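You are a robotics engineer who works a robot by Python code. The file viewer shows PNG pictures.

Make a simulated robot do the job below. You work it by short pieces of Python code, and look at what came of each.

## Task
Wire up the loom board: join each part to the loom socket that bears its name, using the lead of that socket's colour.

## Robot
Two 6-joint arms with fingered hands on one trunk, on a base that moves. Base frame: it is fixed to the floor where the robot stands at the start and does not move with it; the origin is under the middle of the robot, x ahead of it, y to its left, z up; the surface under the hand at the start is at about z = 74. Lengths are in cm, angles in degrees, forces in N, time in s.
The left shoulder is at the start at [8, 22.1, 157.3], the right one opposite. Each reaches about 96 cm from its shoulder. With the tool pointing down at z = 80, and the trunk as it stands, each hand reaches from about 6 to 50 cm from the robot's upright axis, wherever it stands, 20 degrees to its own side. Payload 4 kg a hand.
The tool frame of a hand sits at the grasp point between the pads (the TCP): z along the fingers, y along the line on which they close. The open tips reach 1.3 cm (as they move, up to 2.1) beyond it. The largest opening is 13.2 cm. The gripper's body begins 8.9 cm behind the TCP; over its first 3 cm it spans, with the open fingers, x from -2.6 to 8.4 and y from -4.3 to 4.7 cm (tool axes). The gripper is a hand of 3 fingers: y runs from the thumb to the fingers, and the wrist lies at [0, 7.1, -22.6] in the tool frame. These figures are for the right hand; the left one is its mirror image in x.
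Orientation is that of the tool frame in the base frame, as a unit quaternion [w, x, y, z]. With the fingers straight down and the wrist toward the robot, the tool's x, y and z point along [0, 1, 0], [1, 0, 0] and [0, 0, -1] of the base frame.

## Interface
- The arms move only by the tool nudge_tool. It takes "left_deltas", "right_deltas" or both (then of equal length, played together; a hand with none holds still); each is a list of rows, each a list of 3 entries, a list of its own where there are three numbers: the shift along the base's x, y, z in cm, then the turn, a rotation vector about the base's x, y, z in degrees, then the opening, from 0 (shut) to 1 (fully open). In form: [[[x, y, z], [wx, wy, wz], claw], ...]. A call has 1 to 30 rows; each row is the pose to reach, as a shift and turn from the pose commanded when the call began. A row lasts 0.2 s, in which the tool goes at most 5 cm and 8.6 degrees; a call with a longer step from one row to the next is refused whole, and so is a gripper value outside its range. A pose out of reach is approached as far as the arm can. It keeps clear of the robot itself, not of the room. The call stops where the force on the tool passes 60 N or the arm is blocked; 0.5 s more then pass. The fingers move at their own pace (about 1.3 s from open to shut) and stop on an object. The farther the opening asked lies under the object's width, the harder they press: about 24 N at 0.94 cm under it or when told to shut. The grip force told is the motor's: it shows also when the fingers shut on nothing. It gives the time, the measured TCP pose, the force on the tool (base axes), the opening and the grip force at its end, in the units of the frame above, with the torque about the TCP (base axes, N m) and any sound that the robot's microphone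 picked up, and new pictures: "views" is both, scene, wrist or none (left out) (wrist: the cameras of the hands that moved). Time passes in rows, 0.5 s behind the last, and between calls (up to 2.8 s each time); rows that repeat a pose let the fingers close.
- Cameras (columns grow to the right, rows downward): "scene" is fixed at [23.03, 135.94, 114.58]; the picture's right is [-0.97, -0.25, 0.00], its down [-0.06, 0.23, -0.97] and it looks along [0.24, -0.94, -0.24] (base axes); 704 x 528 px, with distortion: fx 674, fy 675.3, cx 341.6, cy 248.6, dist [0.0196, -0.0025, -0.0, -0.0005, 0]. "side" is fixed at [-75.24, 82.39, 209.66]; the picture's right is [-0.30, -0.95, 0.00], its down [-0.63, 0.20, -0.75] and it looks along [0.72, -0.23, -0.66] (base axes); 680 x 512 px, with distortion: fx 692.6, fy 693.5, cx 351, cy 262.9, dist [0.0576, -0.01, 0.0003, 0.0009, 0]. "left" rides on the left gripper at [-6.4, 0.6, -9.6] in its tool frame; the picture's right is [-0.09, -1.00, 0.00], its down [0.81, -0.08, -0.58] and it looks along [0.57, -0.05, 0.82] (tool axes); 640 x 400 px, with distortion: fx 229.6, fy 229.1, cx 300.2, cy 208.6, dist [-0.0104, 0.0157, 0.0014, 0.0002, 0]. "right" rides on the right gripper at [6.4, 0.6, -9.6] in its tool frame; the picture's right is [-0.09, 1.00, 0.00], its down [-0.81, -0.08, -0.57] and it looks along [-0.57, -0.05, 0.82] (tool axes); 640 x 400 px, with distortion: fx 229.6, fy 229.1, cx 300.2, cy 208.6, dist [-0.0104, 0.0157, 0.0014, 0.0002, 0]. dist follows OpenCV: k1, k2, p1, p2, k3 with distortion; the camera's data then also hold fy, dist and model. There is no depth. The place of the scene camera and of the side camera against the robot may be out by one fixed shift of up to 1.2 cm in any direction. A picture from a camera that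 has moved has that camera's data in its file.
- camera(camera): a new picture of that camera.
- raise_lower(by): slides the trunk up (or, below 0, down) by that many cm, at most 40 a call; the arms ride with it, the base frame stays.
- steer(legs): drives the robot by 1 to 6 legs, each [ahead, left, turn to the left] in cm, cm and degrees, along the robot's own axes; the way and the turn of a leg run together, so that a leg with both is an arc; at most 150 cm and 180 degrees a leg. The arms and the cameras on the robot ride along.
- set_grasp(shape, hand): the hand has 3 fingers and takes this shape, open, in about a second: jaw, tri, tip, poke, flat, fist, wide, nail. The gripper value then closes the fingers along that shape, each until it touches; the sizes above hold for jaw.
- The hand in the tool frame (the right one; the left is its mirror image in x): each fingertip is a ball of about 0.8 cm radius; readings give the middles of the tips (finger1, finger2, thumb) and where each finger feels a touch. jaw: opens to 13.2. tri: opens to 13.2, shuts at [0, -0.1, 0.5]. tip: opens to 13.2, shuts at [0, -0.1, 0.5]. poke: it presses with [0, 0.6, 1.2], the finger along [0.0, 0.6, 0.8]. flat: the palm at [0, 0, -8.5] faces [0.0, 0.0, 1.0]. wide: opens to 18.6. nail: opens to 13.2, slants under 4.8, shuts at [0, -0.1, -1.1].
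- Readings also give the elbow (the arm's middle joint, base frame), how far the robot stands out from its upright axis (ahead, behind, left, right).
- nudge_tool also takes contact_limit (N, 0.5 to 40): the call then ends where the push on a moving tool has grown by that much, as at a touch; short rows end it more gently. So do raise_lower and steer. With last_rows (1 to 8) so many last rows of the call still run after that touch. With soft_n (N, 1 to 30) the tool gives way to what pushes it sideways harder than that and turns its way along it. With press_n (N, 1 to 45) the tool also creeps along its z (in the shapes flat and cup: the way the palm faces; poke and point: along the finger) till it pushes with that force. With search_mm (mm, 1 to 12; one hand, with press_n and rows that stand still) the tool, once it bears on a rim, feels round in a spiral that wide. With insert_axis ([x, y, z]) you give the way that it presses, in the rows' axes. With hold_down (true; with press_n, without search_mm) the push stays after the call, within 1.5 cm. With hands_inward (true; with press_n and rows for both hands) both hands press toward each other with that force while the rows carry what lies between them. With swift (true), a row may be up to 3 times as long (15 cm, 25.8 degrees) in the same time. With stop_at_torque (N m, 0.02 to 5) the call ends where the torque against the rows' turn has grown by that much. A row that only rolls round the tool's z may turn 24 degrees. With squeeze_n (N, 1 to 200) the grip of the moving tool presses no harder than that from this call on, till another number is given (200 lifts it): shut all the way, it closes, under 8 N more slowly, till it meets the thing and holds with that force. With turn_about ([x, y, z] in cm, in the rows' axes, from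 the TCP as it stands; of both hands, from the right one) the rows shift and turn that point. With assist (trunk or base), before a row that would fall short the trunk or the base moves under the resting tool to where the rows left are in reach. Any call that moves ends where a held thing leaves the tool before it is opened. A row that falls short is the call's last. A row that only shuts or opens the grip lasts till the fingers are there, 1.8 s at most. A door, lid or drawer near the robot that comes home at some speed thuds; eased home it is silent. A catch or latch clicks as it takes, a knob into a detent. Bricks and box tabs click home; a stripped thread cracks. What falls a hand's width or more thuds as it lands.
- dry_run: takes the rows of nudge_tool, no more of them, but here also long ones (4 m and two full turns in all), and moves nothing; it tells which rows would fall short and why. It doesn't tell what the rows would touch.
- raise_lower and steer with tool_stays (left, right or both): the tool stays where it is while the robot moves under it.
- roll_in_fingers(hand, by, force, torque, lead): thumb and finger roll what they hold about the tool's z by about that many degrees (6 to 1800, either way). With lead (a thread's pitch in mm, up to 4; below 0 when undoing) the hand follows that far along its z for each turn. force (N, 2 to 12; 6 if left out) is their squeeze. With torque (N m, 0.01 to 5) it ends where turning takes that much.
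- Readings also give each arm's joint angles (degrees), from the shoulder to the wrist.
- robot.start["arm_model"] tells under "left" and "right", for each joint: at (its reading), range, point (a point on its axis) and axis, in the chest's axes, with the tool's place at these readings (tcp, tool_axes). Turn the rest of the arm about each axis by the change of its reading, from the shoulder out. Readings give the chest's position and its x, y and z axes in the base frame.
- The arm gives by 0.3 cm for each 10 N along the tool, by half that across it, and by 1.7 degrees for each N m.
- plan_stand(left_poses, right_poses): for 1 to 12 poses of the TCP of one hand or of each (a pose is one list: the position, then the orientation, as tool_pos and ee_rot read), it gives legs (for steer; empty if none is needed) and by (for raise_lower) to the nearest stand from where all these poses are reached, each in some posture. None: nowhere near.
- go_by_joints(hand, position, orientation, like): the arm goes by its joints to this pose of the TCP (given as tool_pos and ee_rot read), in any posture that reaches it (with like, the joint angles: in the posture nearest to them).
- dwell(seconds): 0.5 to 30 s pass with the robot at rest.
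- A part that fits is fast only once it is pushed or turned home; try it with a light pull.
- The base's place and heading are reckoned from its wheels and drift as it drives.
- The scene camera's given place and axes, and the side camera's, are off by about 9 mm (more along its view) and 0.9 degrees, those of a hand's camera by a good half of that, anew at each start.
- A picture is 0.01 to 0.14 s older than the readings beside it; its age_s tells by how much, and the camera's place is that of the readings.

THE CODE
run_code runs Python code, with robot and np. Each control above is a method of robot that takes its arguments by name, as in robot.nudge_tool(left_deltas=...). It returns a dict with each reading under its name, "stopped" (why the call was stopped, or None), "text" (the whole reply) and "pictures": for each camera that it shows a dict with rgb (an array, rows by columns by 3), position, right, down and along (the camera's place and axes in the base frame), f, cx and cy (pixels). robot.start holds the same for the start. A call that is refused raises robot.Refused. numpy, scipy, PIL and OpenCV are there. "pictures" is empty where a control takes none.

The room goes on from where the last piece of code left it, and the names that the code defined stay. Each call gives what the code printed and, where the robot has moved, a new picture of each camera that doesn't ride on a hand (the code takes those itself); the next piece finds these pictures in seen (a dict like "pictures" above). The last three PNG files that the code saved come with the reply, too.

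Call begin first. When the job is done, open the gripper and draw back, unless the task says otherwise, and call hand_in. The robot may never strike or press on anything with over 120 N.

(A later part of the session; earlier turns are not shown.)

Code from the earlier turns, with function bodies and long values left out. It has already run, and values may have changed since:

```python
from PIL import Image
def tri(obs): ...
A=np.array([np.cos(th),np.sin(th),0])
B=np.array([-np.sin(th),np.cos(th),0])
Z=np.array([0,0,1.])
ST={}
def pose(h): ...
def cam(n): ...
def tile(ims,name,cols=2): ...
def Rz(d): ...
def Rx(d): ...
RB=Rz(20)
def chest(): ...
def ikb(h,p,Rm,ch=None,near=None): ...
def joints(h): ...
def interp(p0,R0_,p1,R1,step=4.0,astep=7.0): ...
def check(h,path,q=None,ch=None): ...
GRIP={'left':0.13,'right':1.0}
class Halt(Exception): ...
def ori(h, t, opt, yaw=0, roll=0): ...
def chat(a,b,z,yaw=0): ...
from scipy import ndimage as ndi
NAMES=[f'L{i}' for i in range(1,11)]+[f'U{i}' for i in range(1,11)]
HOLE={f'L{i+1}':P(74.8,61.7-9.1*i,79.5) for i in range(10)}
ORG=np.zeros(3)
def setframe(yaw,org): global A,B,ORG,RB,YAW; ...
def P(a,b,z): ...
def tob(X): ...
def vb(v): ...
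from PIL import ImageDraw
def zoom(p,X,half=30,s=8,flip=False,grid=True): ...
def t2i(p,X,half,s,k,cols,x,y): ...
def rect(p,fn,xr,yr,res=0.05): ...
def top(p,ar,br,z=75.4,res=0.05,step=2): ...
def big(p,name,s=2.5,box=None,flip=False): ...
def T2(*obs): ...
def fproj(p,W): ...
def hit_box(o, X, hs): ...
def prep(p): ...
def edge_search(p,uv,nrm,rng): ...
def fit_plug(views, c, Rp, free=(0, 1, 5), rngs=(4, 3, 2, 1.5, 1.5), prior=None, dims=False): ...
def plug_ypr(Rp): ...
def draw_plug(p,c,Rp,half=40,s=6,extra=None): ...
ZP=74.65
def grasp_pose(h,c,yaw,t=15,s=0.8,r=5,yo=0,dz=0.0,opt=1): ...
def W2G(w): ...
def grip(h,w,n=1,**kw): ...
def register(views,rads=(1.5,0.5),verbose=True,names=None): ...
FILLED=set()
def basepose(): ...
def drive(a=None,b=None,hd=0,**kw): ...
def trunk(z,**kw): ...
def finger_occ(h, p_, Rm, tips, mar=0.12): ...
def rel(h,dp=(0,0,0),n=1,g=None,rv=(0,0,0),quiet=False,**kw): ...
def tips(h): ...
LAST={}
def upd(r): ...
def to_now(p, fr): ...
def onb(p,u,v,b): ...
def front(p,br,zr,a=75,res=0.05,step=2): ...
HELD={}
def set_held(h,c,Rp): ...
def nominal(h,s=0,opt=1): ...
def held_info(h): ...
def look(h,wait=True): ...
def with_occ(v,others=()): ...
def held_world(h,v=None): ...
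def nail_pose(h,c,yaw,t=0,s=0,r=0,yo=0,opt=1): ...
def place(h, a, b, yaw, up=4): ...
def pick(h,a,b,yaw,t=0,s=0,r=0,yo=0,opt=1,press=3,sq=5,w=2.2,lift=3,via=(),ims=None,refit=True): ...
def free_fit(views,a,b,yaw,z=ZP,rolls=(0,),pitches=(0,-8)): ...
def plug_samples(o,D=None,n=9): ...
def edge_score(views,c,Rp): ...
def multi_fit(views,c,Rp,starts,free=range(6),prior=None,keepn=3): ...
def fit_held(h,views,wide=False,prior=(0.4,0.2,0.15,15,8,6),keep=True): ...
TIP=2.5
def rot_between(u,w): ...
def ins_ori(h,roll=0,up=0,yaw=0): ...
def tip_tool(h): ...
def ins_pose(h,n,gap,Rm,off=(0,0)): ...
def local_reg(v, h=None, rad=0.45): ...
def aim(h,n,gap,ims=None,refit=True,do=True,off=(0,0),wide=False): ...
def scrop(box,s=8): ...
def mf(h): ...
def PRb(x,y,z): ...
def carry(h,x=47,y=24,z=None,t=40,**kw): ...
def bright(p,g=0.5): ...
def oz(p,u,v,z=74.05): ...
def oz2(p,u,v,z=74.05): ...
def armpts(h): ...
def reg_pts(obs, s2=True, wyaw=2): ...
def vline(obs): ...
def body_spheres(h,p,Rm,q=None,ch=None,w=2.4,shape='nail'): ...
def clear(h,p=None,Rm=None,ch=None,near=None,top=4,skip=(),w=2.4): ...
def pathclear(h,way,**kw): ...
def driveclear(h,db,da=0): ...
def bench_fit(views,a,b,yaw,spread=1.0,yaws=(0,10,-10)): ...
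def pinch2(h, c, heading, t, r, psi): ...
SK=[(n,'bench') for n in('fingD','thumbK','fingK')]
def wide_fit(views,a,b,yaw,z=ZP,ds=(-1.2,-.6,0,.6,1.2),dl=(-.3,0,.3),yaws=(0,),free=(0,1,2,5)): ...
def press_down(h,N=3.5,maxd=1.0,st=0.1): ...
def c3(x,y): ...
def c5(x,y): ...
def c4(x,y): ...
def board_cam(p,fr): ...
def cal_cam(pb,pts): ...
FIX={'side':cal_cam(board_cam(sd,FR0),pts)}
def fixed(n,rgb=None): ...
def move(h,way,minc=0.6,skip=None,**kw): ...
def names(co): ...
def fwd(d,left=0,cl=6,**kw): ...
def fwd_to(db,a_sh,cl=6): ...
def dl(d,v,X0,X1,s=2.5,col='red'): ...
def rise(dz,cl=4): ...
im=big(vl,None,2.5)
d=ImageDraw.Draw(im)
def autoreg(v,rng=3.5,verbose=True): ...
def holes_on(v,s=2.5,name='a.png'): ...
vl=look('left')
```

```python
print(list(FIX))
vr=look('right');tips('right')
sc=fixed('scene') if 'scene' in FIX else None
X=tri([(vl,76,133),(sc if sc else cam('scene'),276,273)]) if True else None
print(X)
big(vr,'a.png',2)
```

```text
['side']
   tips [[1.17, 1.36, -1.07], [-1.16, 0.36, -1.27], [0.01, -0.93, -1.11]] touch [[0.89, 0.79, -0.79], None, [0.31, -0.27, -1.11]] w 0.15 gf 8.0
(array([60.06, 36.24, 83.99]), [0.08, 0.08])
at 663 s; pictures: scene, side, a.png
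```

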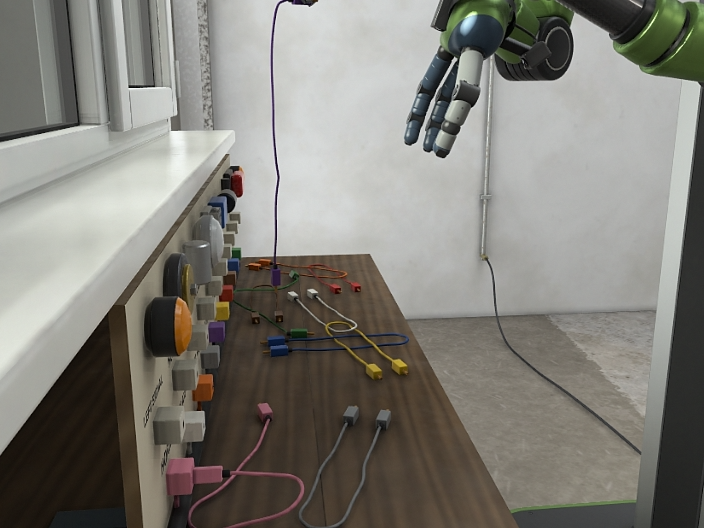

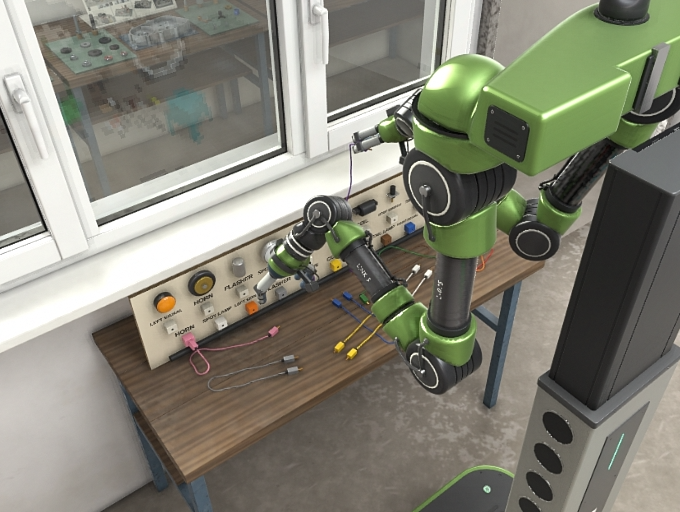

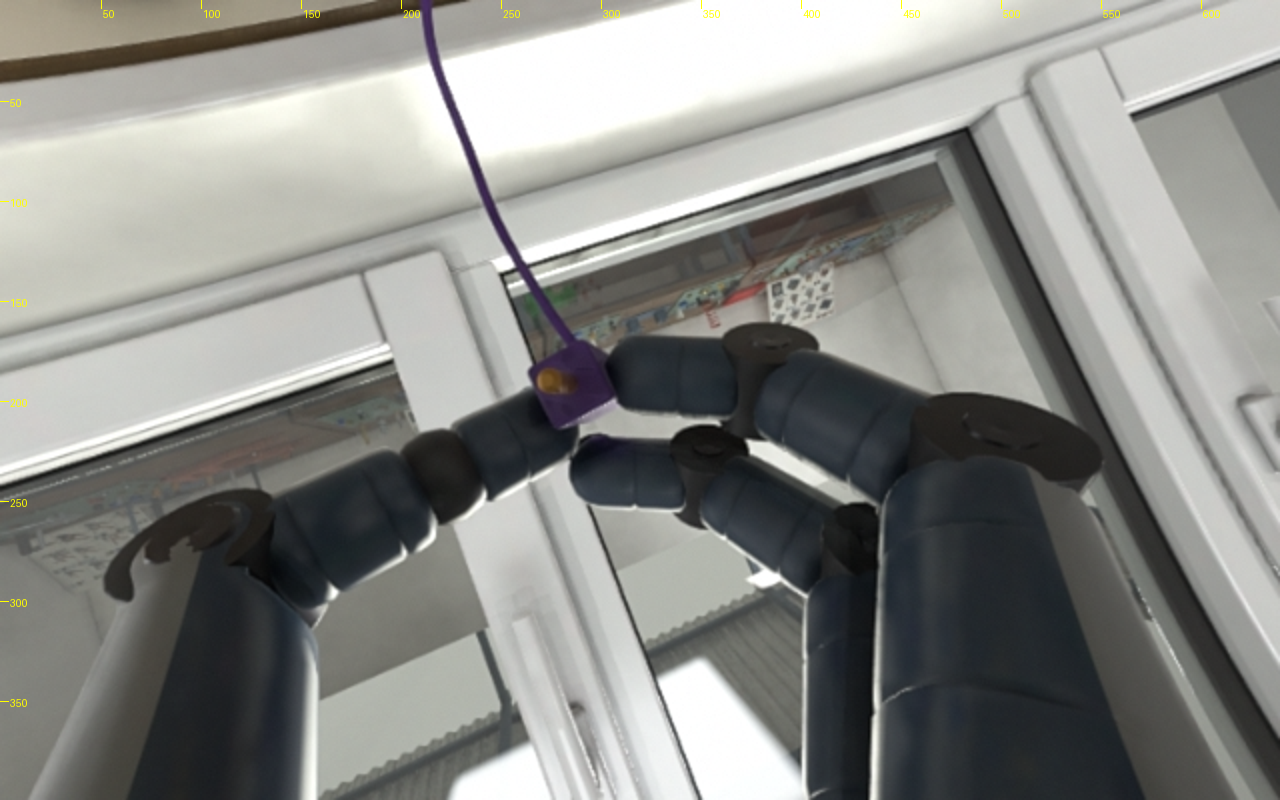

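```python
Xh=tob(X[0]);tcp=tob(pose('right')[0]);off=Xh-tcp;print(Xh,off)
move('left',(PRb(42,46,108),ori('left',20,1,15)),step=4)
h='right';Rm=ori(h,48,1,20,15)
tgt=np.array([66,33,0])-off;zt=74+2.5-off[2]   # pin tip touches
print(tgt,zt)
way=[(P(tgt[0],tgt[1],zt+3),Rm)]
print(check(h,interp(*pose(h),*way[0])))
move(h,way,step=1.5)
upd(robot.dwell(seconds=1.5))
ims=[scrop((200,200,420,460),2.5)]
dirn=np.array([-0.57,-0.82])
for dd,dz in ((0,-0.3),(2.0,-2.0),(5,-5),(9,-10)):
    move(h,(P(tgt[0]+dd*dirn[0],tgt[1]+dd*dirn[1],zt+dz),Rm),step=0.7,quiet=True)
    ims.append(scrop((200,200,420,460),2.5))
tile(ims,'a.png',3);tips(h)
```

```text
[68.13 13.06 84.  ] [  4.43  -4.45 -41.21]
left t 664.5 pos [ 45.09  65.09 108.03] F [-0.29  0.41  0.5 ] w 7.93 gf 0.1 q [29.2, -6.4, 0.0, 124.0, -33.4, -87.3, -105.6] stopped None
[61.57 37.45 41.21] 117.70903504941163
(np.float64(14.6), np.float64(5.0), array([-48.95,  25.01,   0.  ,  97.06, -45.81, -97.98, -52.99]))
right t 667.8 pos [ 61.48  37.51 120.79] F [ 0.41 -0.03  0.3 ] w 0.15 gf 8.2 q [-49.2, 24.3, 0.0, 98.2, -45.8, -98.4, -53.1] stopped None
   tips [[1.22, 1.28, -1.16], [-1.16, 0.36, -1.27], [0.04, -0.92, -1.27]] touch [[0.96, 0.76, -1.03], None, [0.34, -0.33, -1.19]] w 0.15 gf 8.2
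at 677 s; pictures: scene, side, a.png
```

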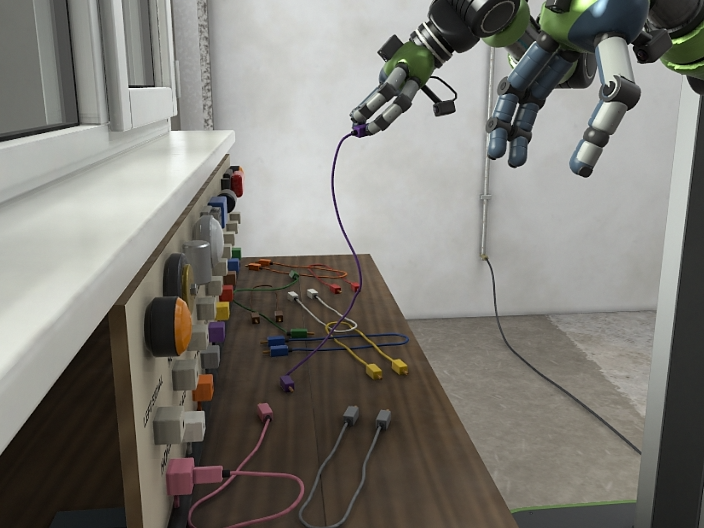

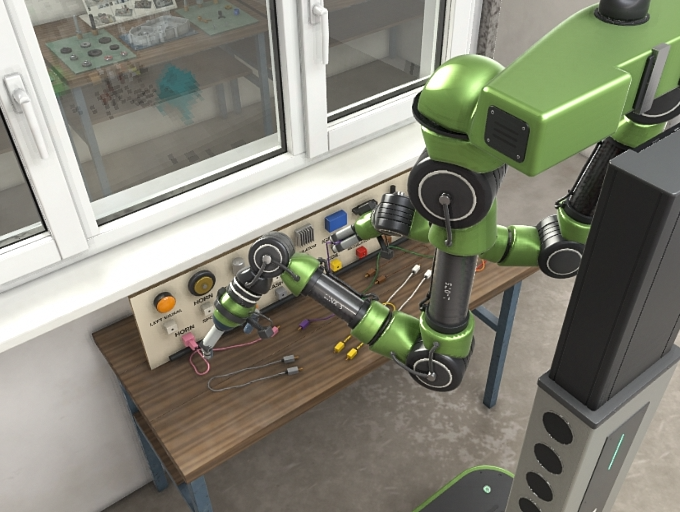

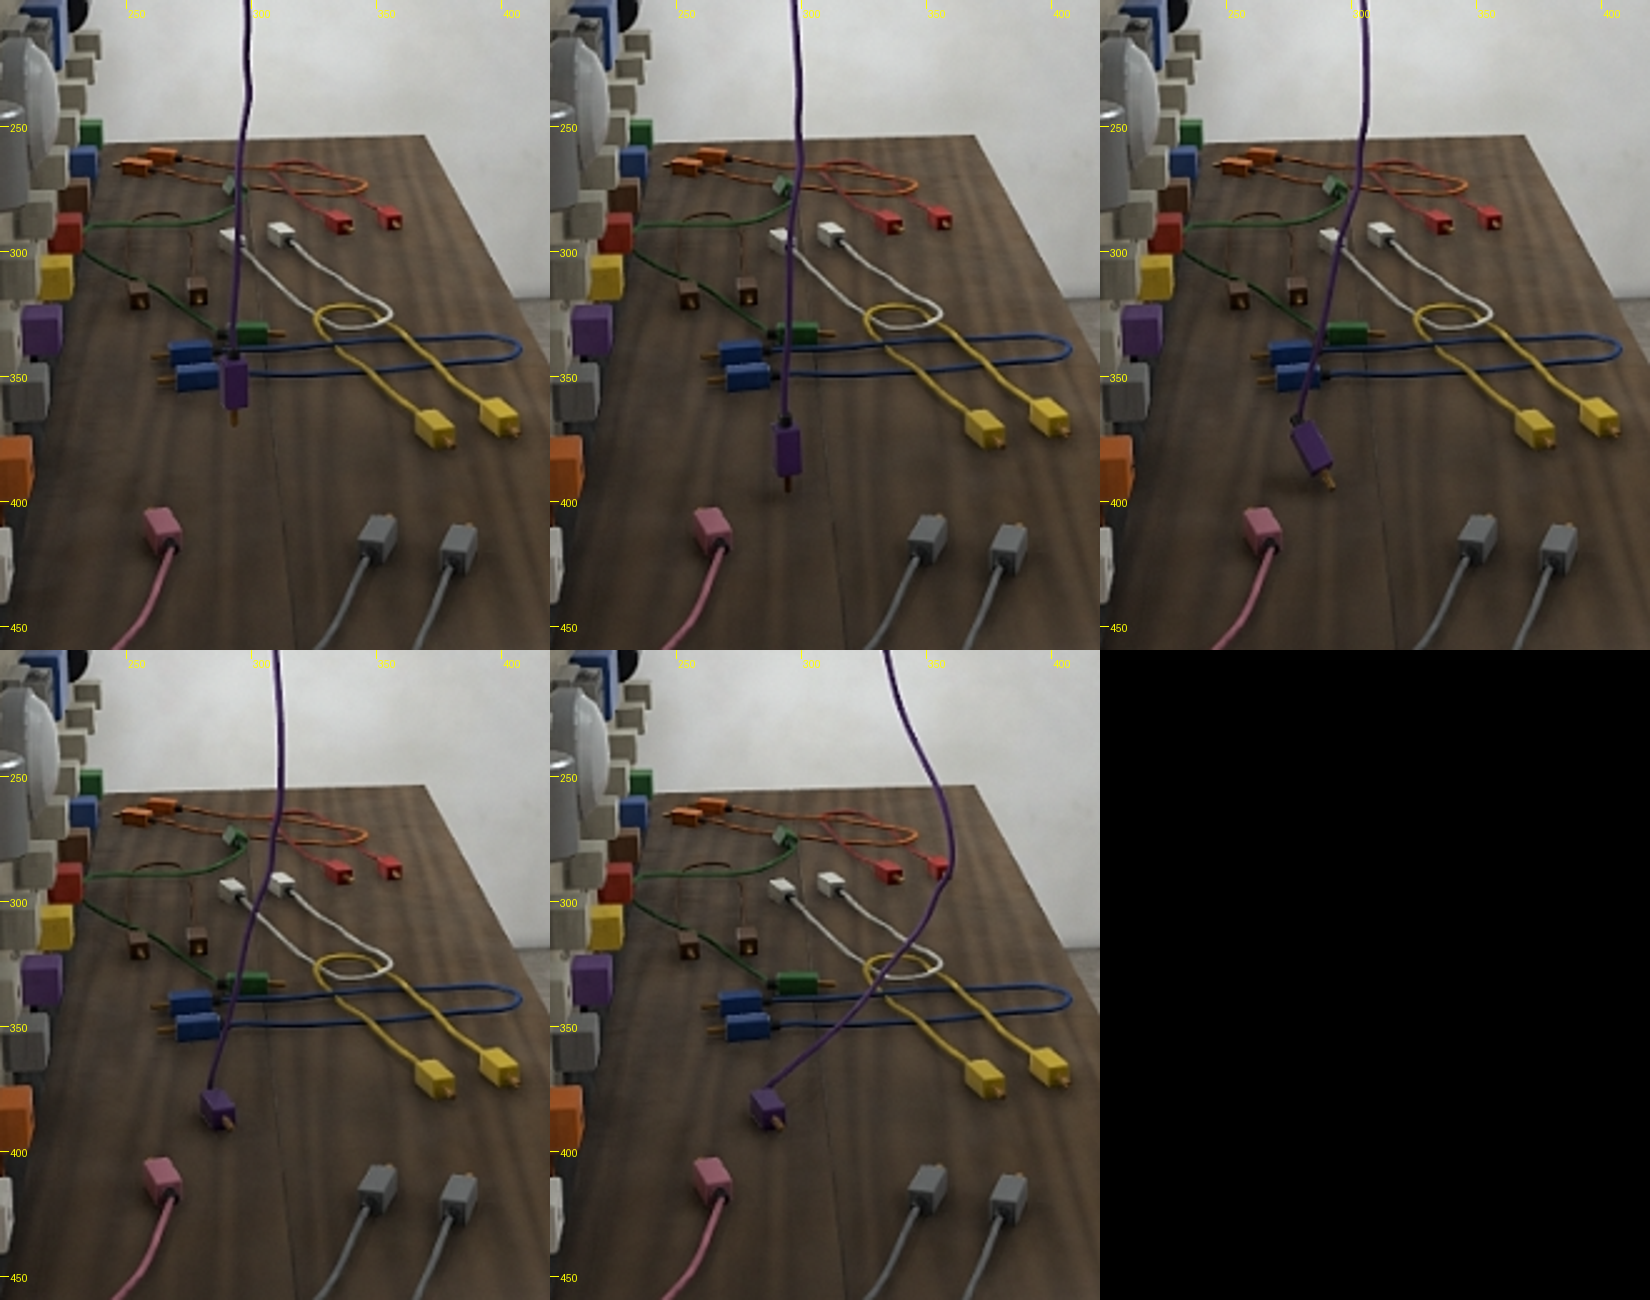

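```python
r=upd(robot.raise_lower(by=-12.0,tool_stays='right'));print(r['stopped'],tob(pose('left')[0]),tob(pose('right')[0]),tob(chest()[0]))
Rm=ori(h,40,1,30,10)
way=[(P(49,21,100),Rm),(P(44,16,96),Rm)]
for w_ in way: print(ikb(h,*w_,None,joints(h)))
move(h,way,step=1.5)
ims=[scrop((200,200,460,460),2.5)]
for k in range(2):
    rel(h,(-1.8,-1.4,0),3,quiet=True);ims.append(scrop((200,200,460,460),2.5))
tile(ims,'a.png',3);tips(h)
```

```text
None [45.15 65.02 96.15] [ 56.45  29.87 107.89] [  4.49  18.09 142.71]
(array([-43.  ,  -7.55,   0.  , 126.38, -39.61, -91.4 , -68.86]), np.float64(20.624789535766396))
(array([-42.7 , -21.09,   0.  , 130.61, -39.71, -84.06, -63.13]), np.float64(16.390415848493546))
right t 683.7 pos [44.02 16.08 95.95] F [ 0.16 -0.47 -0.6 ] w 0.15 gf 8.0 q [-43.3, -21.7, 0.0, 130.8, -39.8, -83.9, -61.7] stopped None
   tips [[1.18, 1.42, -1.14], [-1.16, 0.36, -1.27], [0.04, -0.92, -1.27]] touch [[0.93, 0.82, -1.08], None, [0.31, -0.26, -1.07]] w 0.15 gf 8.7
at 686 s; pictures: scene, side, a.png
```

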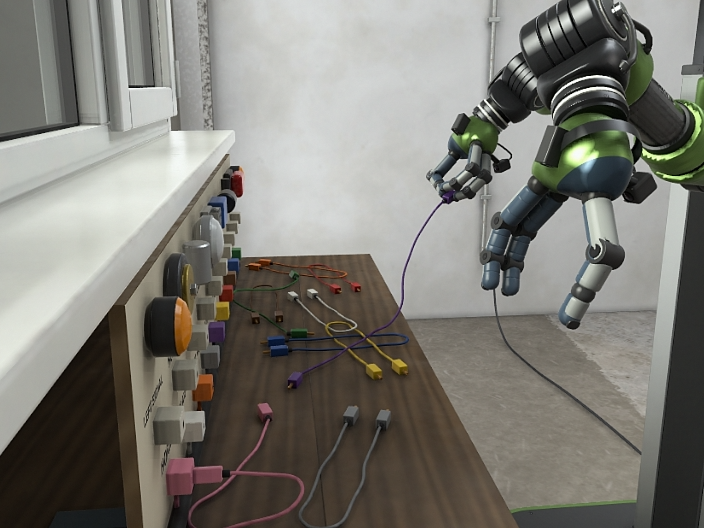

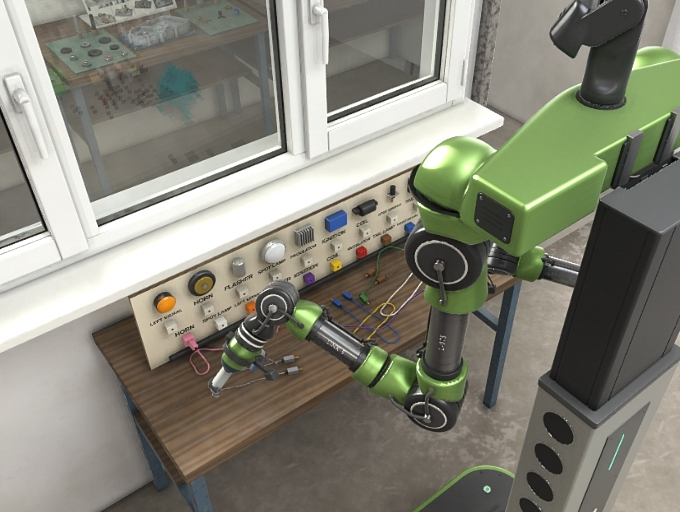

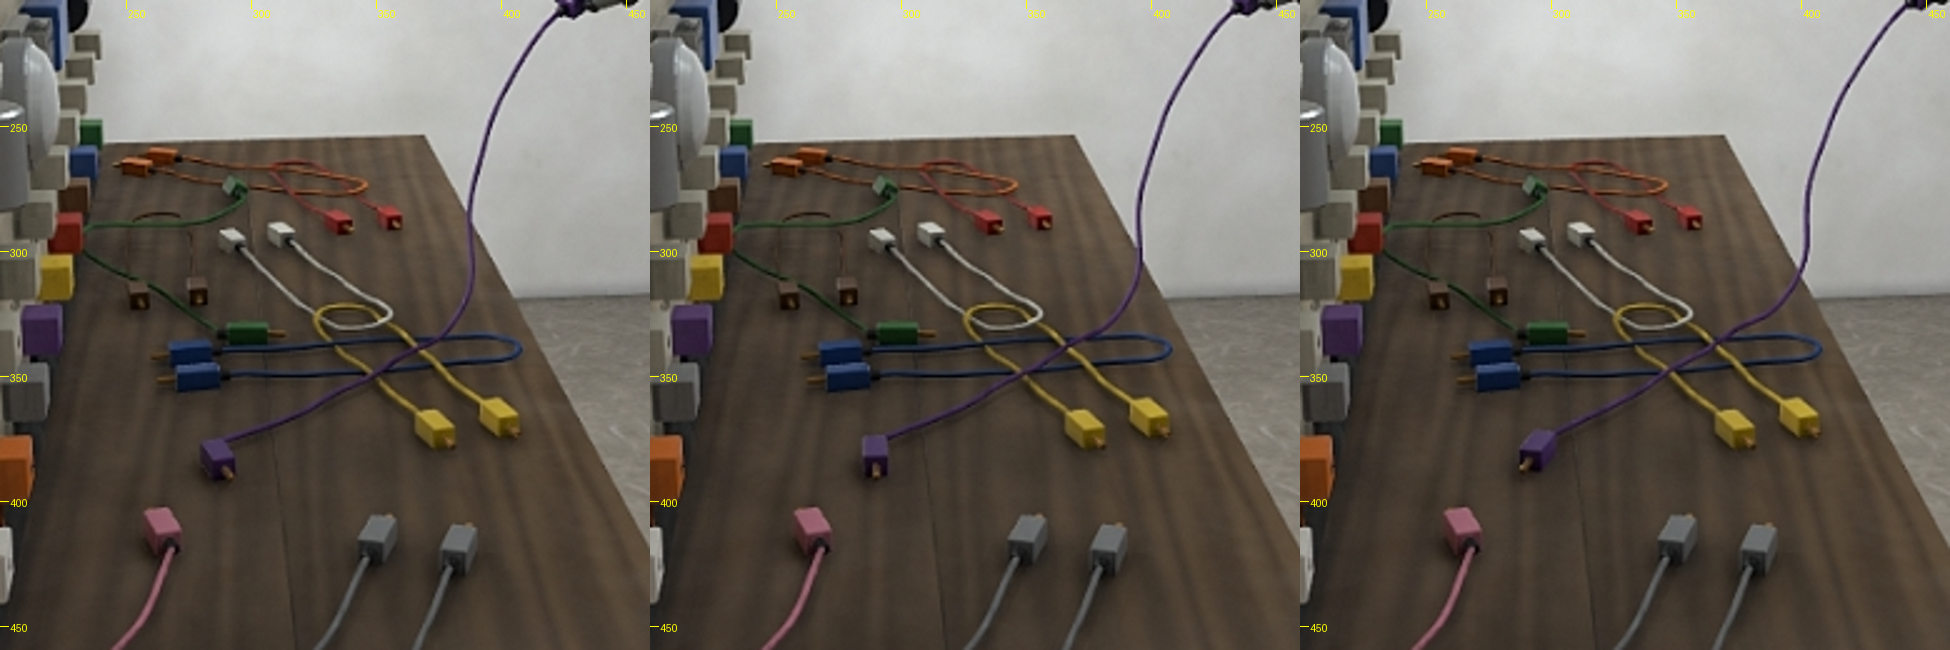

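```python
rel(h,(-2.2,0.3,0),3,quiet=True)
move(h,[(P(44,9,88),ori(h,42,1,40,12)),(P(50,6,83),ori(h,42,1,45,12))],step=1.5)
r=upd(robot.raise_lower(by=-7.0,tool_stays='right'));print(r['stopped'],tob(pose('left')[0]),tob(pose('right')[0]),tob(chest()[0]))
h='left';grip(h,2.3)
move(h,(P(60,32,84),ori(h,15,1,35)),step=3)
vl=with_occ(look(h));autoreg(vl,1.0)
tile([big(vl,None,1.6),top(vl,(54,74),(20,42),74.6,0.035,2)],'a.png')
```

```text
right t 690.5 pos [49.96  6.06 82.92] F [ 0.5   0.57 -0.7 ] w 0.15 gf 8.1 q [-3.4, -20.9, 0.0, 108.0, -5.0, -40.8, -108.5] stopped None
None [45.13 64.97 89.1 ] [49.94  6.04 82.97] [  4.42  18.   135.54]
Traceback (most recent call last):
  File "code116", line 5, in <module>
    move(h,(P(60,32,84),ori(h,15,1,35)),step=3)
    ~~~~^^^^^^^^^^^^^^^^^^^^^^^^^^^^^^^^^^^^^^^
  File "code69", line 17, in move
    return _move0(h,w2,**kw)
  File "code7", line 70, in move
    if (m<minm or j>45) and not force: raise Halt(f'path bad: margin {m} jump {j} q {q}')
                                       ^^^^^^^^^^^^^^^^^^^^^^^^^^^^^^^^^^^^^^^^^^^^^^^^^^
Halt: path bad: margin -9.6 jump 5.6 q [ -20.71   20.11    0.     82.91  -40.4  -124.62  -46.94]
at 695 s; pictures: scene, side
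```

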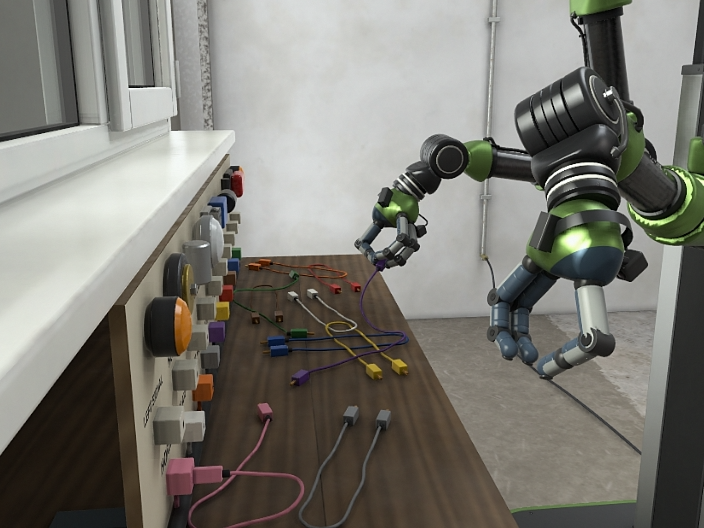

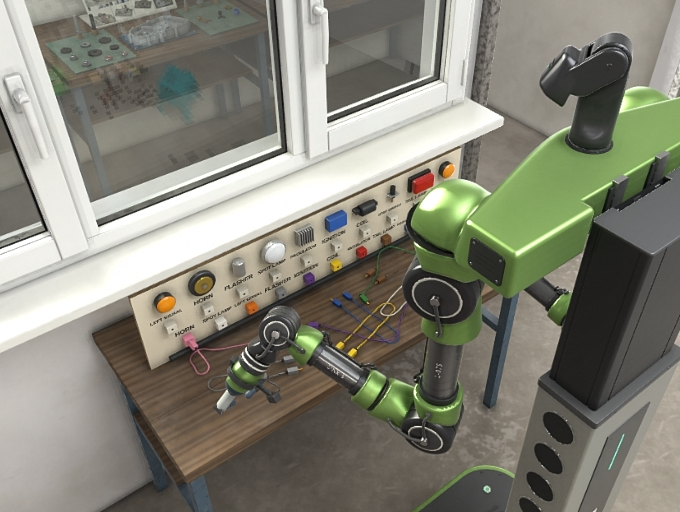

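```python
move(h,(P(58,32,83),ori(h,18,1,0)),step=3)
vl=with_occ(look(h));autoreg(vl,1.0)
tile([big(vl,None,1.6),top(vl,(54,74),(20,42),74.6,0.035,2)],'a.png')
cp,cR=chest()
for yaw in (30,45,60,75):
    print(yaw,[(tz,round(ikb(h,*nail_pose(h,P(63,31,ZP),yaw,12,0.45,3),(cp+(tz-cp[2])*Z,cR))[1])) for tz in (130,135,140,145,150)],clear(h,*nail_pose(h,P(63,31,ZP),yaw,12,0.45,3),skip=SK,top=2))
```

```text
left t 698.5 pos [58.15 32.02 83.22] F [0.16 0.16 0.5 ] w 2.23 gf 0.1 q [-22.1, 6.7, 0.0, 99.6, -44.4, -102.7, -73.9] stopped None
coarse 0.306 0 [-0.   0.2  0. ]
register: n 5 med px 0.13 inl 5 dyaw 0.15 shift [-0.09 -0.05 -0.02] ORGz -0.03
30 [(130, 1), (135, 8), (140, 17), (145, 9), (150, -99)] [(('prox', 'bench'), 5.4), (('wrist', 'parts'), 6.2)]
45 [(130, -5), (135, 3), (140, 13), (145, -99), (150, -99)] [(('wrist', 'parts'), 4.2), (('prox', 'bench'), 5.4)]
60 [(130, -9), (135, 0), (140, 13), (145, -99), (150, -99)] [(('wrist', 'parts'), 2.2), (('prox', 'bench'), 5.4)]
75 [(130, -11), (135, -1), (140, -99), (145, -99), (150, -99)] [(('wrist', 'parts'), 0.4), (('wrist', 'board'), 3.9)]
at 699 s; pictures: scene, side
```

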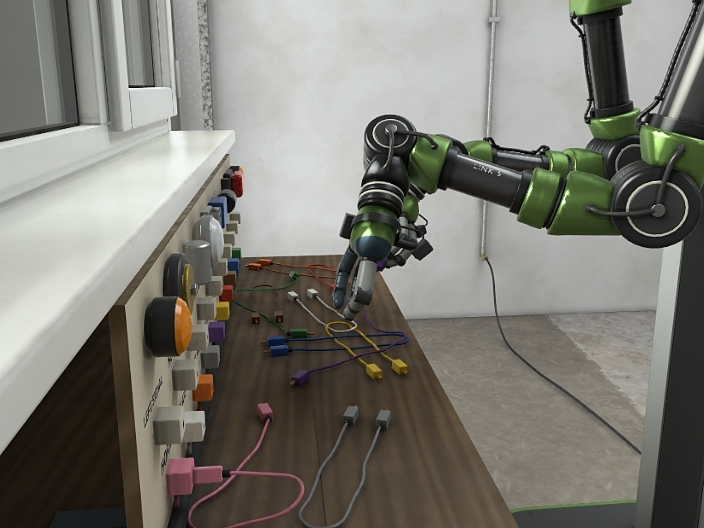

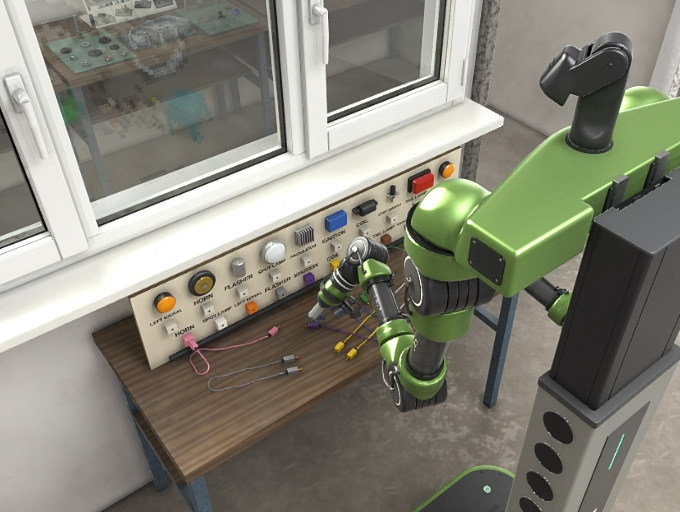

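```python
def tile(ims,name,cols=2,maxw=1900):
    ims=[Image.fromarray(i) if isinstance(i,np.ndarray) else i for i in ims]
    w=max(i.width for i in ims);hh=max(i.height for i in ims);rows=(len(ims)+cols-1)//cols
    T=Image.new('RGB',(w*cols,hh*rows))
    for k,i in enumerate(ims): T.paste(i,((k%cols)*w,(k//cols)*hh))
    s=min(1,maxw/T.width,1900/T.height)
    if s<1: T=T.resize((int(T.width*s),int(T.height*s)),Image.LANCZOS)
    T.save(name)
tile([big(vl,None,1.4),top(vl,(54,74),(20,42),74.6,0.035,2)],'a.png')
for ba in (4,10,16):
  for tz in (135,140,145,150):
    ch=chat(ba,0,tz);row=[]
    for a in (52,66):
        row.append([round(ikb('left',*nail_pose('left',P(a,22,ZP),yaw,12,0.45,3),ch)[1]) for yaw in (-120,-60,0,45,90,135,180)])
    ins=[round(ikb('left',P(73,22,z),ori('left',30,1,0),ch)[1]) for z in (80,87)]
    print(ba,tz,row,ins)
```

```text
4 135 [[32, 27, 25, -2, -14, -8, 10], [34, 28, 31, 9, 5, -99, 17]] [39, 31]
4 140 [[37, 29, 31, 5, -5, 1, 17], [37, 31, 38, 20, -99, -99, -99]] [45, 37]
4 145 [[43, 31, 38, 14, 5, 11, 25], [14, 35, 28, -99, -99, -99, -99]] [36, 43]
4 150 [[46, 35, 45, 23, 17, -99, 22], [-99, 16, -99, -99, -99, -99, -99]] [12, 42]
10 135 [[34, 26, 24, -4, -17, -11, 7], [32, 28, 27, 3, -7, 0, 16]] [36, 28]
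10 140 [[39, 28, 30, 3, -8, -3, 14], [38, 30, 34, 11, 5, 13, 25]] [42, 34]
10 145 [[44, 31, 37, 11, 1, 6, 22], [41, 32, 42, 21, -99, -99, -99]] [48, 39]
10 150 [[51, 34, 44, 20, 11, 16, 30], [19, 38, 30, -99, -99, -99, -99]] [39, 45]
16 135 [[36, 26, 24, -5, -18, -12, 6], [32, 27, 25, -1, -13, -7, 11]] [34, 25]
16 140 [[42, 28, 30, 2, -10, -4, 13], [37, 29, 32, 7, -4, 2, 19]] [39, 31]
16 145 [[48, 30, 36, 10, -1, 4, 20], [43, 31, 39, 15, 7, 14, 27]] [45, 37]
16 150 [[54, 33, 43, 18, 9, 13, 27], [41, 35, 46, 25, -99, -99, 8]] [51, 43]
at 699 s; pictures: a.png
```

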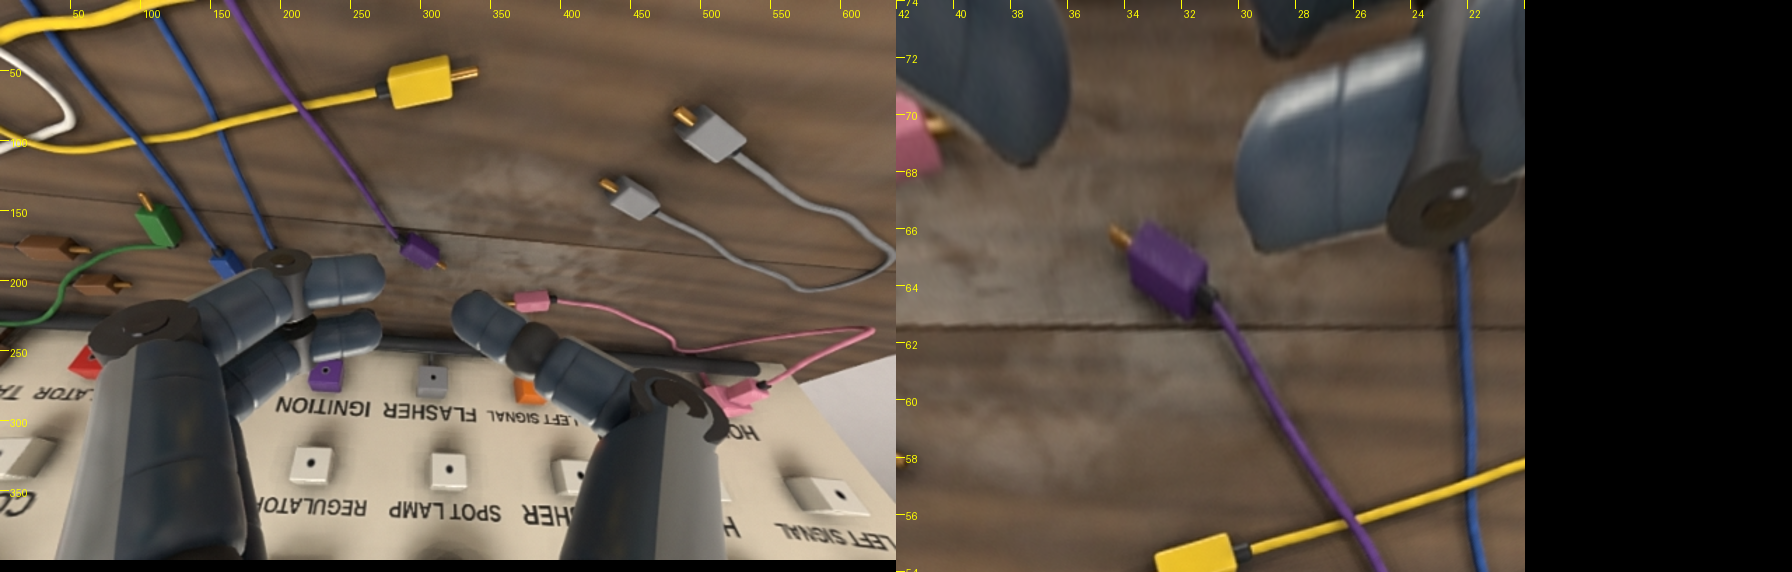

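```python
import re
def heard(r):
    m=re.findall(r'heard[^\n;]*',r['text']);return m[0][:60] if m else ''
def pick2(h,a,b,yaw,t=12,s=0.45,r=3,press=3,sq=5,w=2.3,lift=3,via=(),ims=None,smin=0.45,sq2=15,gam=0.8,roll=0):
    c=P(a,b,ZP);gp,gR=nail_pose(h,c,yaw,t,s,r)
    if abs(GRIP[h]-W2G(w))>0.005: grip(h,w)
    move(h,list(via)+[(gp+3*Z,gR)],quiet=True,step=3,contact_limit=None) if False else move(h,list(via)+[(gp+3*Z,gR)],quiet=True,step=3)
    v=with_occ(bright(look(h),gam));f=bench_fit([v],a,b,yaw);print('  bench fit',tob(f['c']),round(f['yaw'],1),'s',f['s'])
    if ims is not None: ims.append(draw_plug(v,f['c'],f['R'],50,4))
    if f['s']<smin: raise Halt('poor fit')
    return pick_at(h,v,f,t,s,r,press,sq,w,lift,ims,sq2,gam)
def pick_at(h,v,f,t=12,s=0.45,r=3,press=3,sq=5,w=2.3,lift=3,ims=None,sq2=15,gam=0.8):
    c=f['c'];yaw=f['yaw'];gp,gR=nail_pose(h,c,yaw,t,s,r)
    d=gp-v['tp'];p0=pose(h)[0];gp=p0+np.array([d[0],d[1],0])+Z*(gp[2]-p0[2])
    r_=move(h,[(gp+1.8*Z,gR),(gp+0.9*Z,gR),(gp+0.6*Z,gR),(gp+0.45*Z,gR),(gp+0.3*Z,gR),(gp+0.15*Z,gR),(gp+0.0*Z,gR)],step=1,quiet=True,contact_limit=4,minc=0.2)
    z0=tob(pose(h)[0])[2]
    if z0>tob(gp)[2]+0.35: raise Halt(f'touch too early, {z0-tob(gp)[2]:.2f} high')
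    grip(h,w,4,press_n=press);z1=tob(pose(h)[0])[2]
    grip(h,0,3,squeeze_n=sq,press_n=press);print('  z plan %.2f'%tob(gp)[2],z0.round(2),z1.round(2),tob(pose(h)[0])[2].round(2),'w',ST[h+'_width'])
    v=look(h,False);HELD[h]=(v['tR'].T@(c-v['tp']),v['tR'].T@RB@Rz(yaw));print('  expect',held_info(h))
    rel(h,(0,0,1.6),2,quiet=True);grip(h,0,3,squeeze_n=sq2)
    if lift>1.6: rel(h,(0,0,lift-1.6),int(np.ceil((lift-1.6)/0.8)),quiet=True)
    tips(h)
    v=with_occ(bright(look(h),gam));f=fit_held(h,[v],wide=True)
    if ims is not None: ims.append(draw_plug(v,f['c'],f['R'],50,4))
    return f
r=upd(robot.raise_lower(by=4.5,tool_stays='both'));print(r['stopped'],tob(chest()[0]))
ims=[]
try: f=pick2('left',64.4,32.5,52,ims=ims)
finally: tile(ims,'a.png',2)
```

```text
None [  4.61  17.91 139.96]
  bench fit [64.54 32.22 74.65] 55.8 s 0.891
  z plan 74.01 74.05 74.06 74.02 w 0.91
  expect c_tool [ 0.21 -0.03 -0.67] yaw 0.1 pin-up -12.0 roll 3.0 tip_tool [ 2.65 -0.04 -0.15]
   tips [[-1.23, 1.21, -1.1], [1.24, 1.26, -1.13], [-0.04, -1.17, -1.29]] touch [[-0.77, 0.76, -0.64], [1.13, 0.66, -0.99], [0.07, -0.56, -1.18]] w 0.83 gf 14.9
  (2nd c_tool [ 0.4  -0.14 -0.61] yaw 8.3 pin-up -10.8 roll 10.9 tip_tool [ 2.83 -0.49 -0.14] s 0.594
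  held c_tool [ 0.42 -0.14 -0.59] yaw 8.3 pin-up -10.5 roll 10.7 tip_tool [ 2.86 -0.5  -0.13] s 0.615
at 711 s; pictures: scene, side, a.png
```

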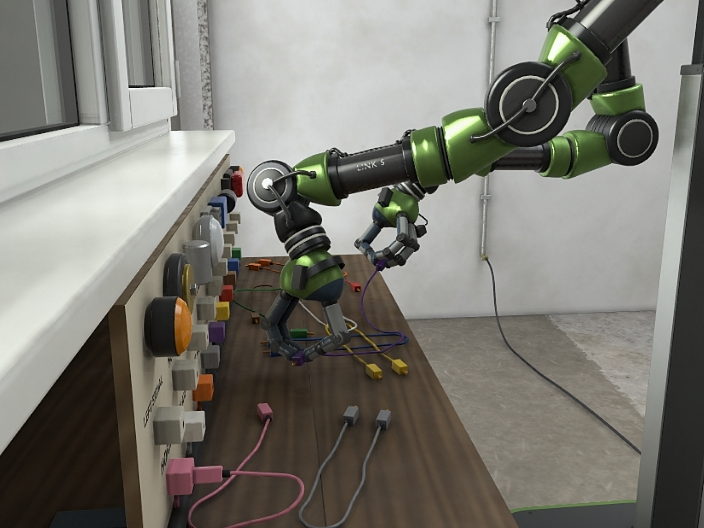

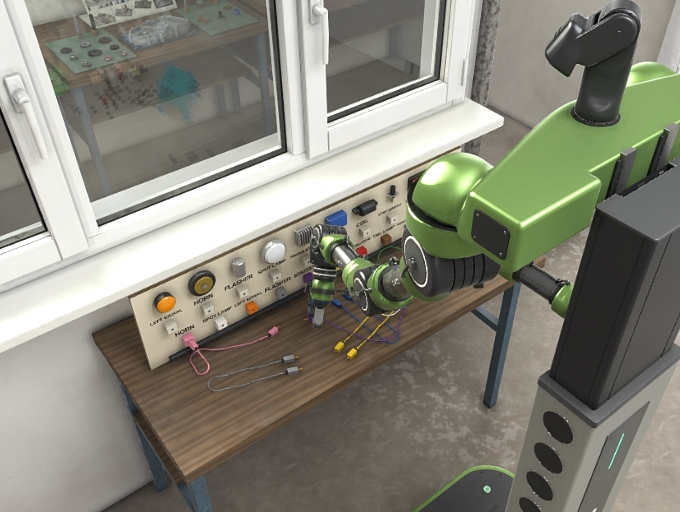

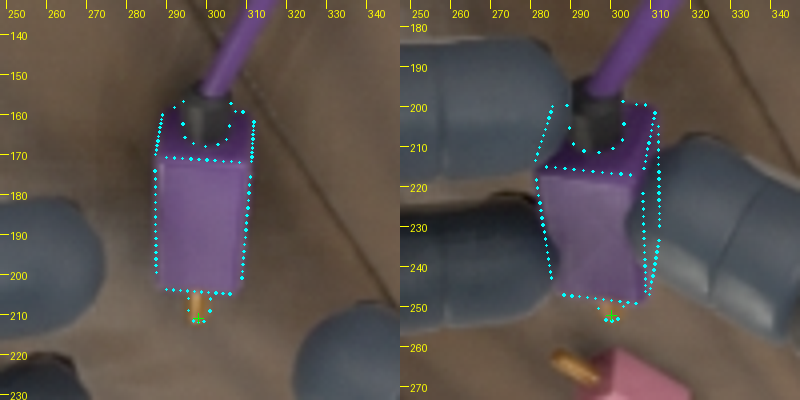

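```python
for up in (0,3,5,8):
    for roll in (0,-10,10):
        Rm=ins_ori(h,roll,up);p,Rm=ins_pose(h,'L5',-1.2,Rm)
        print(up,roll,tob(p),round(ikb(h,p,Rm,None,joints(h))[1]),clear(h,p,Rm,skip=SK,top=4))
```

```text
0 0 [73.38 25.5  78.54] 7 [(('plate', 'parts'), -1.0), (('palm', 'parts'), -0.4), (('neck', 'parts'), 0.0), (('thumbK', 'socks'), 0.2)]
0 -10 [73.38 25.39 78.57] 23 [(('plate', 'parts'), -1.0), (('palm', 'parts'), -0.1), (('neck', 'parts'), 0.0), (('thumbK', 'socks'), 0.2)]
0 10 [73.38 25.62 78.54] -99 [(('plate', 'parts'), -1.0), (('palm', 'parts'), -0.5), (('wrist', 'parts'), -0.2), (('neck', 'parts'), 0.0)]
3 0 [73.41 25.5  78.4 ] 16 [(('plate', 'parts'), -0.5), (('palm', 'parts'), 0.2), (('fingD', 'socks'), 0.4), (('thumbK', 'socks'), 0.4)]
3 -10 [73.41 25.39 78.42] 27 [(('plate', 'parts'), -0.5), (('thumbK', 'socks'), 0.4), (('palm', 'parts'), 0.4), (('fingD', 'socks'), 0.5)]
3 10 [73.41 25.62 78.39] -99 [(('plate', 'parts'), -0.5), (('palm', 'parts'), 0.1), (('fingD', 'socks'), 0.4), (('thumbK', 'socks'), 0.5)]
5 0 [73.44 25.5  78.3 ] 19 [(('plate', 'parts'), -0.1), (('fingD', 'socks'), 0.5), (('thumbK', 'socks'), 0.5), (('palm', 'parts'), 0.6)]
5 -10 [73.44 25.39 78.33] 30 [(('plate', 'parts'), -0.1), (('thumbK', 'socks'), 0.5), (('fingD', 'socks'), 0.5), (('palm', 'parts'), 0.8)]
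5 10 [73.44 25.62 78.29] -99 [(('plate', 'parts'), -0.1), (('fingD', 'socks'), 0.4), (('palm', 'parts'), 0.5), (('thumbK', 'socks'), 0.6)]
8 0 [73.49 25.5  78.16] 23 [(('fingD', 'socks'), 0.5), (('plate', 'parts'), 0.5), (('thumbK', 'socks'), 0.7), (('palm', 'parts'), 1.2)]
8 -10 [73.49 25.39 78.18] 33 [(('plate', 'parts'), 0.5), (('thumbK', 'socks'), 0.6), (('fingD', 'socks'), 0.6), (('palm', 'parts'), 1.4)]
8 10 [73.5  25.62 78.15] -99 [(('fingD', 'socks'), 0.4), (('plate', 'parts'), 0.5), (('thumbK', 'socks'), 0.8), (('palm', 'parts'), 1.1)]
at 711 s; pictures: none, as the robot has not moved
```

```python
n='L5';Rm=ins_ori(h,-8,6)
p3,_=ins_pose(h,n,3.0,Rm)
move(h,[(pose(h)[0]+2.5*Z,None),(p3-3*A+1*Z,Rm),(p3,Rm)],step=2,astep=6)
ims=[]
e,v=aim(h,n,2.0,ims)
e,v=aim(h,n,0.5,ims)
e,v=aim(h,n,0.5,ims,do=False)
tile(ims,'a.png',3)
print([k for k in LAST.keys()])
```

```text
left t 714.9 pos [69.18 25.44 78.26] F [ 0.47 -0.16 -0.5 ] w 0.83 gf 15.3 q [-20.8, 24.4, 0.0, 60.6, -36.6, -78.7, -66.2] stopped None
  (2nd c_tool [ 0.31 -0.18 -0.67] yaw 8.3 pin-up -12.2 roll 11.1 tip_tool [ 2.73 -0.53 -0.14] s 0.604
  held c_tool [ 0.32 -0.18 -0.65] yaw 8.3 pin-up -12.1 roll 11.1 tip_tool [ 2.74 -0.53 -0.13] s 0.607
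  holes ['L7'] shift [0.09 0.05 0.06] res 0.1
  hole-tip [ 3.02 -0.07  0.05] plug ypr [-0.27  4.51  1.57]
  (2nd c_tool [ 0.35 -0.18 -0.62] yaw 8.0 pin-up -12.1 roll 11.2 tip_tool [ 2.77 -0.52 -0.1 ] s 0.625
  held c_tool [ 0.35 -0.18 -0.62] yaw 8.0 pin-up -12.1 roll 11.1 tip_tool [ 2.77 -0.52 -0.09] s 0.626
  holes ['L5', 'L7'] shift [ 0.04  0.05 -0.06] res 0.1
  hole-tip [ 2.06  0.03 -0.02] plug ypr [-0.49  4.54  1.75]
  (2nd c_tool [ 0.21 -0.16 -0.83] yaw 7.8 pin-up -13.0 roll 9.6 tip_tool [ 2.63 -0.49 -0.27] s 0.586
  held c_tool [ 0.24 -0.17 -0.79] yaw 7.8 pin-up -12.8 roll 10.1 tip_tool [ 2.66 -0.5  -0.24] s 0.592
  no holes seen
  hole-tip [ 0.48 -0.   -0.1 ] plug ypr [-0.71  3.94  0.92]
['stopped', 'text', 't', 'left_tool_pos', 'left_ee_rot', 'left_force', 'left_mean force', 'left_wrist_torque', 'left_width', 'left_gripper_force', 'left_shape', 'left_fingertips', 'left_touch', 'left_joint angles', 'left_elbow', 'right_tool_pos', 'right_ee_rot', 'right_force', 'right_mean force', 'right_wrist_torque', 'right_width', 'right_gripper_force', 'right_shape', 'right_fingertips', 'right_touch', 'right_joint angles', 'right_elbow', 'trunk travel left (down, up)', 'robot x, y, heading', 'stands out', 'chest position', 'chest axes', 'stops so far']
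at 719 s; pictures: scene, side, a.png
```

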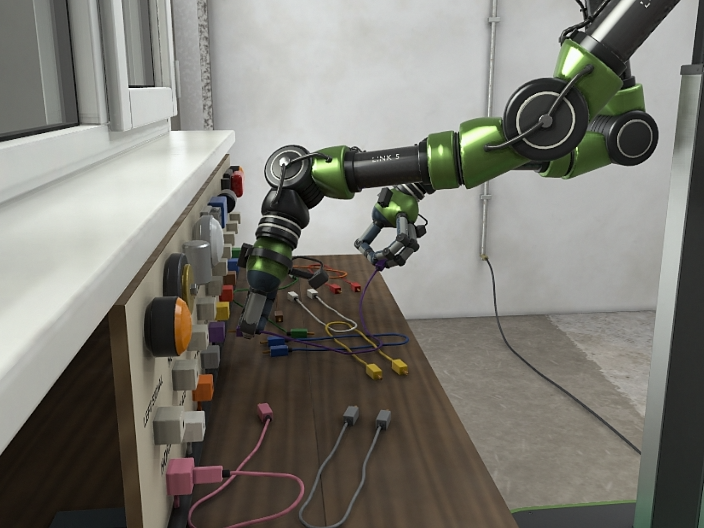

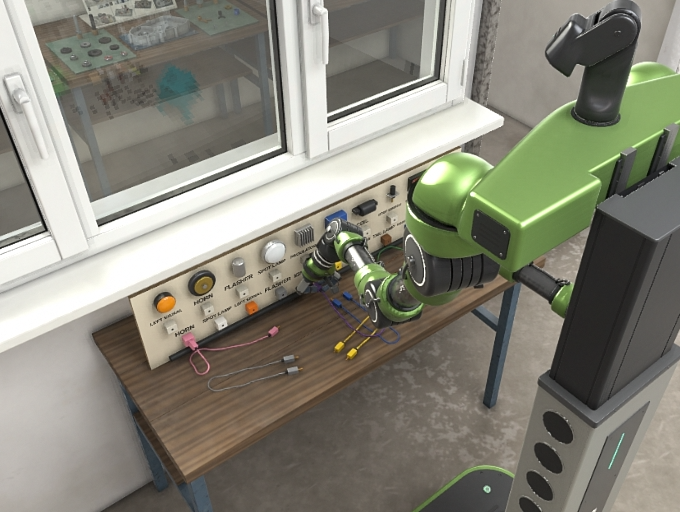

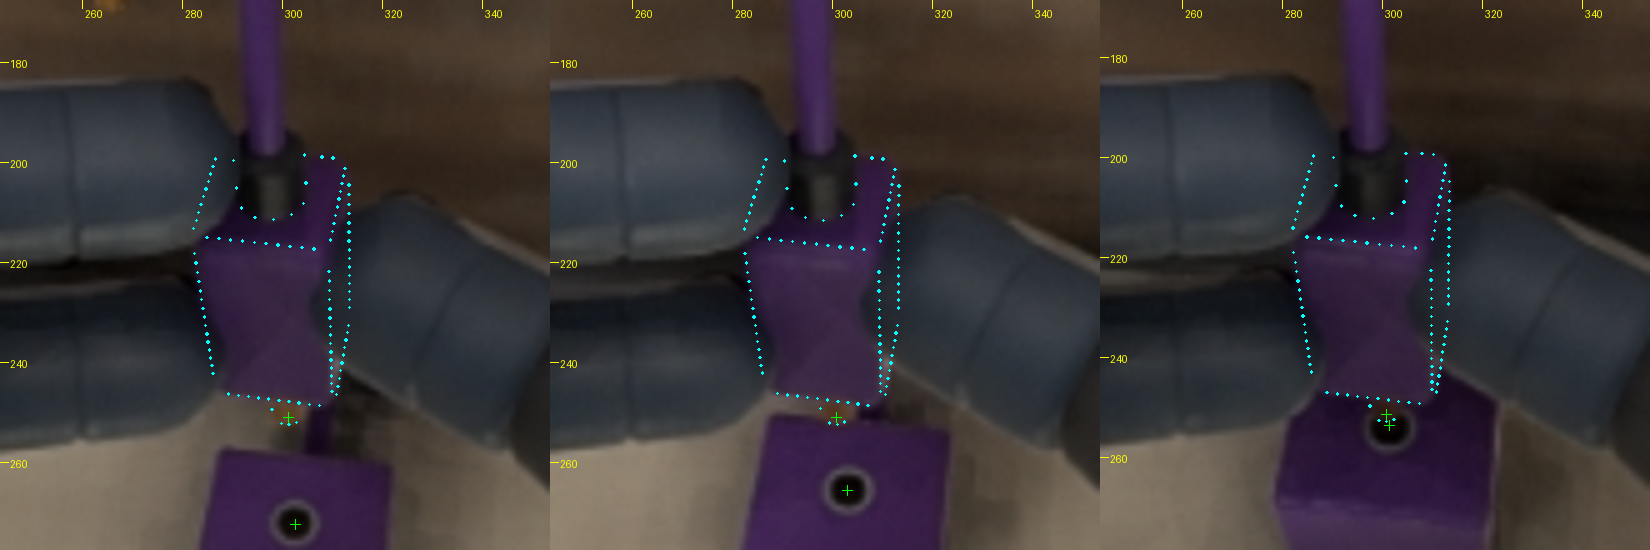

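```python
def tq(h): return vb(np.array(ST[h+'_wrist_torque']))
def tipdepth(h):
    c,Rp=held_world(h);return tob(c+TIP*Rp[:,0])[0]-75
def push(h,n,fmax=13,dmax=1.75,miss=5.0,verbose=True):
    upd(robot.dwell(seconds=0.7));F0=mf(h);T0=tq(h);snap=False;log=[]
    while True:
        d=tipdepth(h);st=0.25 if d<-0.3 else 0.15
        r=rel(h,(st,0,0),1,quiet=True);s1=heard(r);r=upd(robot.dwell(seconds=0.5));s1=s1 or heard(r)
        F=mf(h)-F0;d=tipdepth(h);snap|=('snap' in s1 or 'click' in s1)
        log.append(f"d {d:.2f} F {F.round(1)} T {(tq(h)-T0).round(2)} {s1}")
        if d<0.55 and -F[0]>miss: res='miss';break
        if -F[0]>fmax or (snap and -F[0]>8): res='home' if snap else 'nosnap';break
        if d>dmax: res='home' if snap else 'deep';break
    if verbose or res!='home': print('\n'.join(log))
    else: print('  ',log[-1])
    return res,F0
res,F0=push(h,n);print(res)
v=with_occ(look(h));zoom(v,HOLE[n],55,6).save('a.png')
```

```text
d -0.35 F [ 0.5 -0.1 -0.1] T [ 0.01 -0.   -0.01] 
d -0.00 F [ 0.5  0.1 -0.2] T [ 0.01  0.04 -0.03] 
d -0.06 F [-0.  -0.1  0.2] T [-0.02  0.04  0.  ] 
d 0.10 F [-1.6  0.1 -0. ] T [ 0.02 -0.01 -0.01] 
d 0.28 F [-3.1 -0.6  0.3] T [ 0.03  0.01 -0.01] 
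d 0.40 F [-2.3  0.4  0. ] T [0.05 0.03 0.02] 
d 0.46 F [-6.   0.   0.4] T [ 0.03 -0.02 -0.05] 
miss
at 728 s; pictures: scene, side, a.png
```

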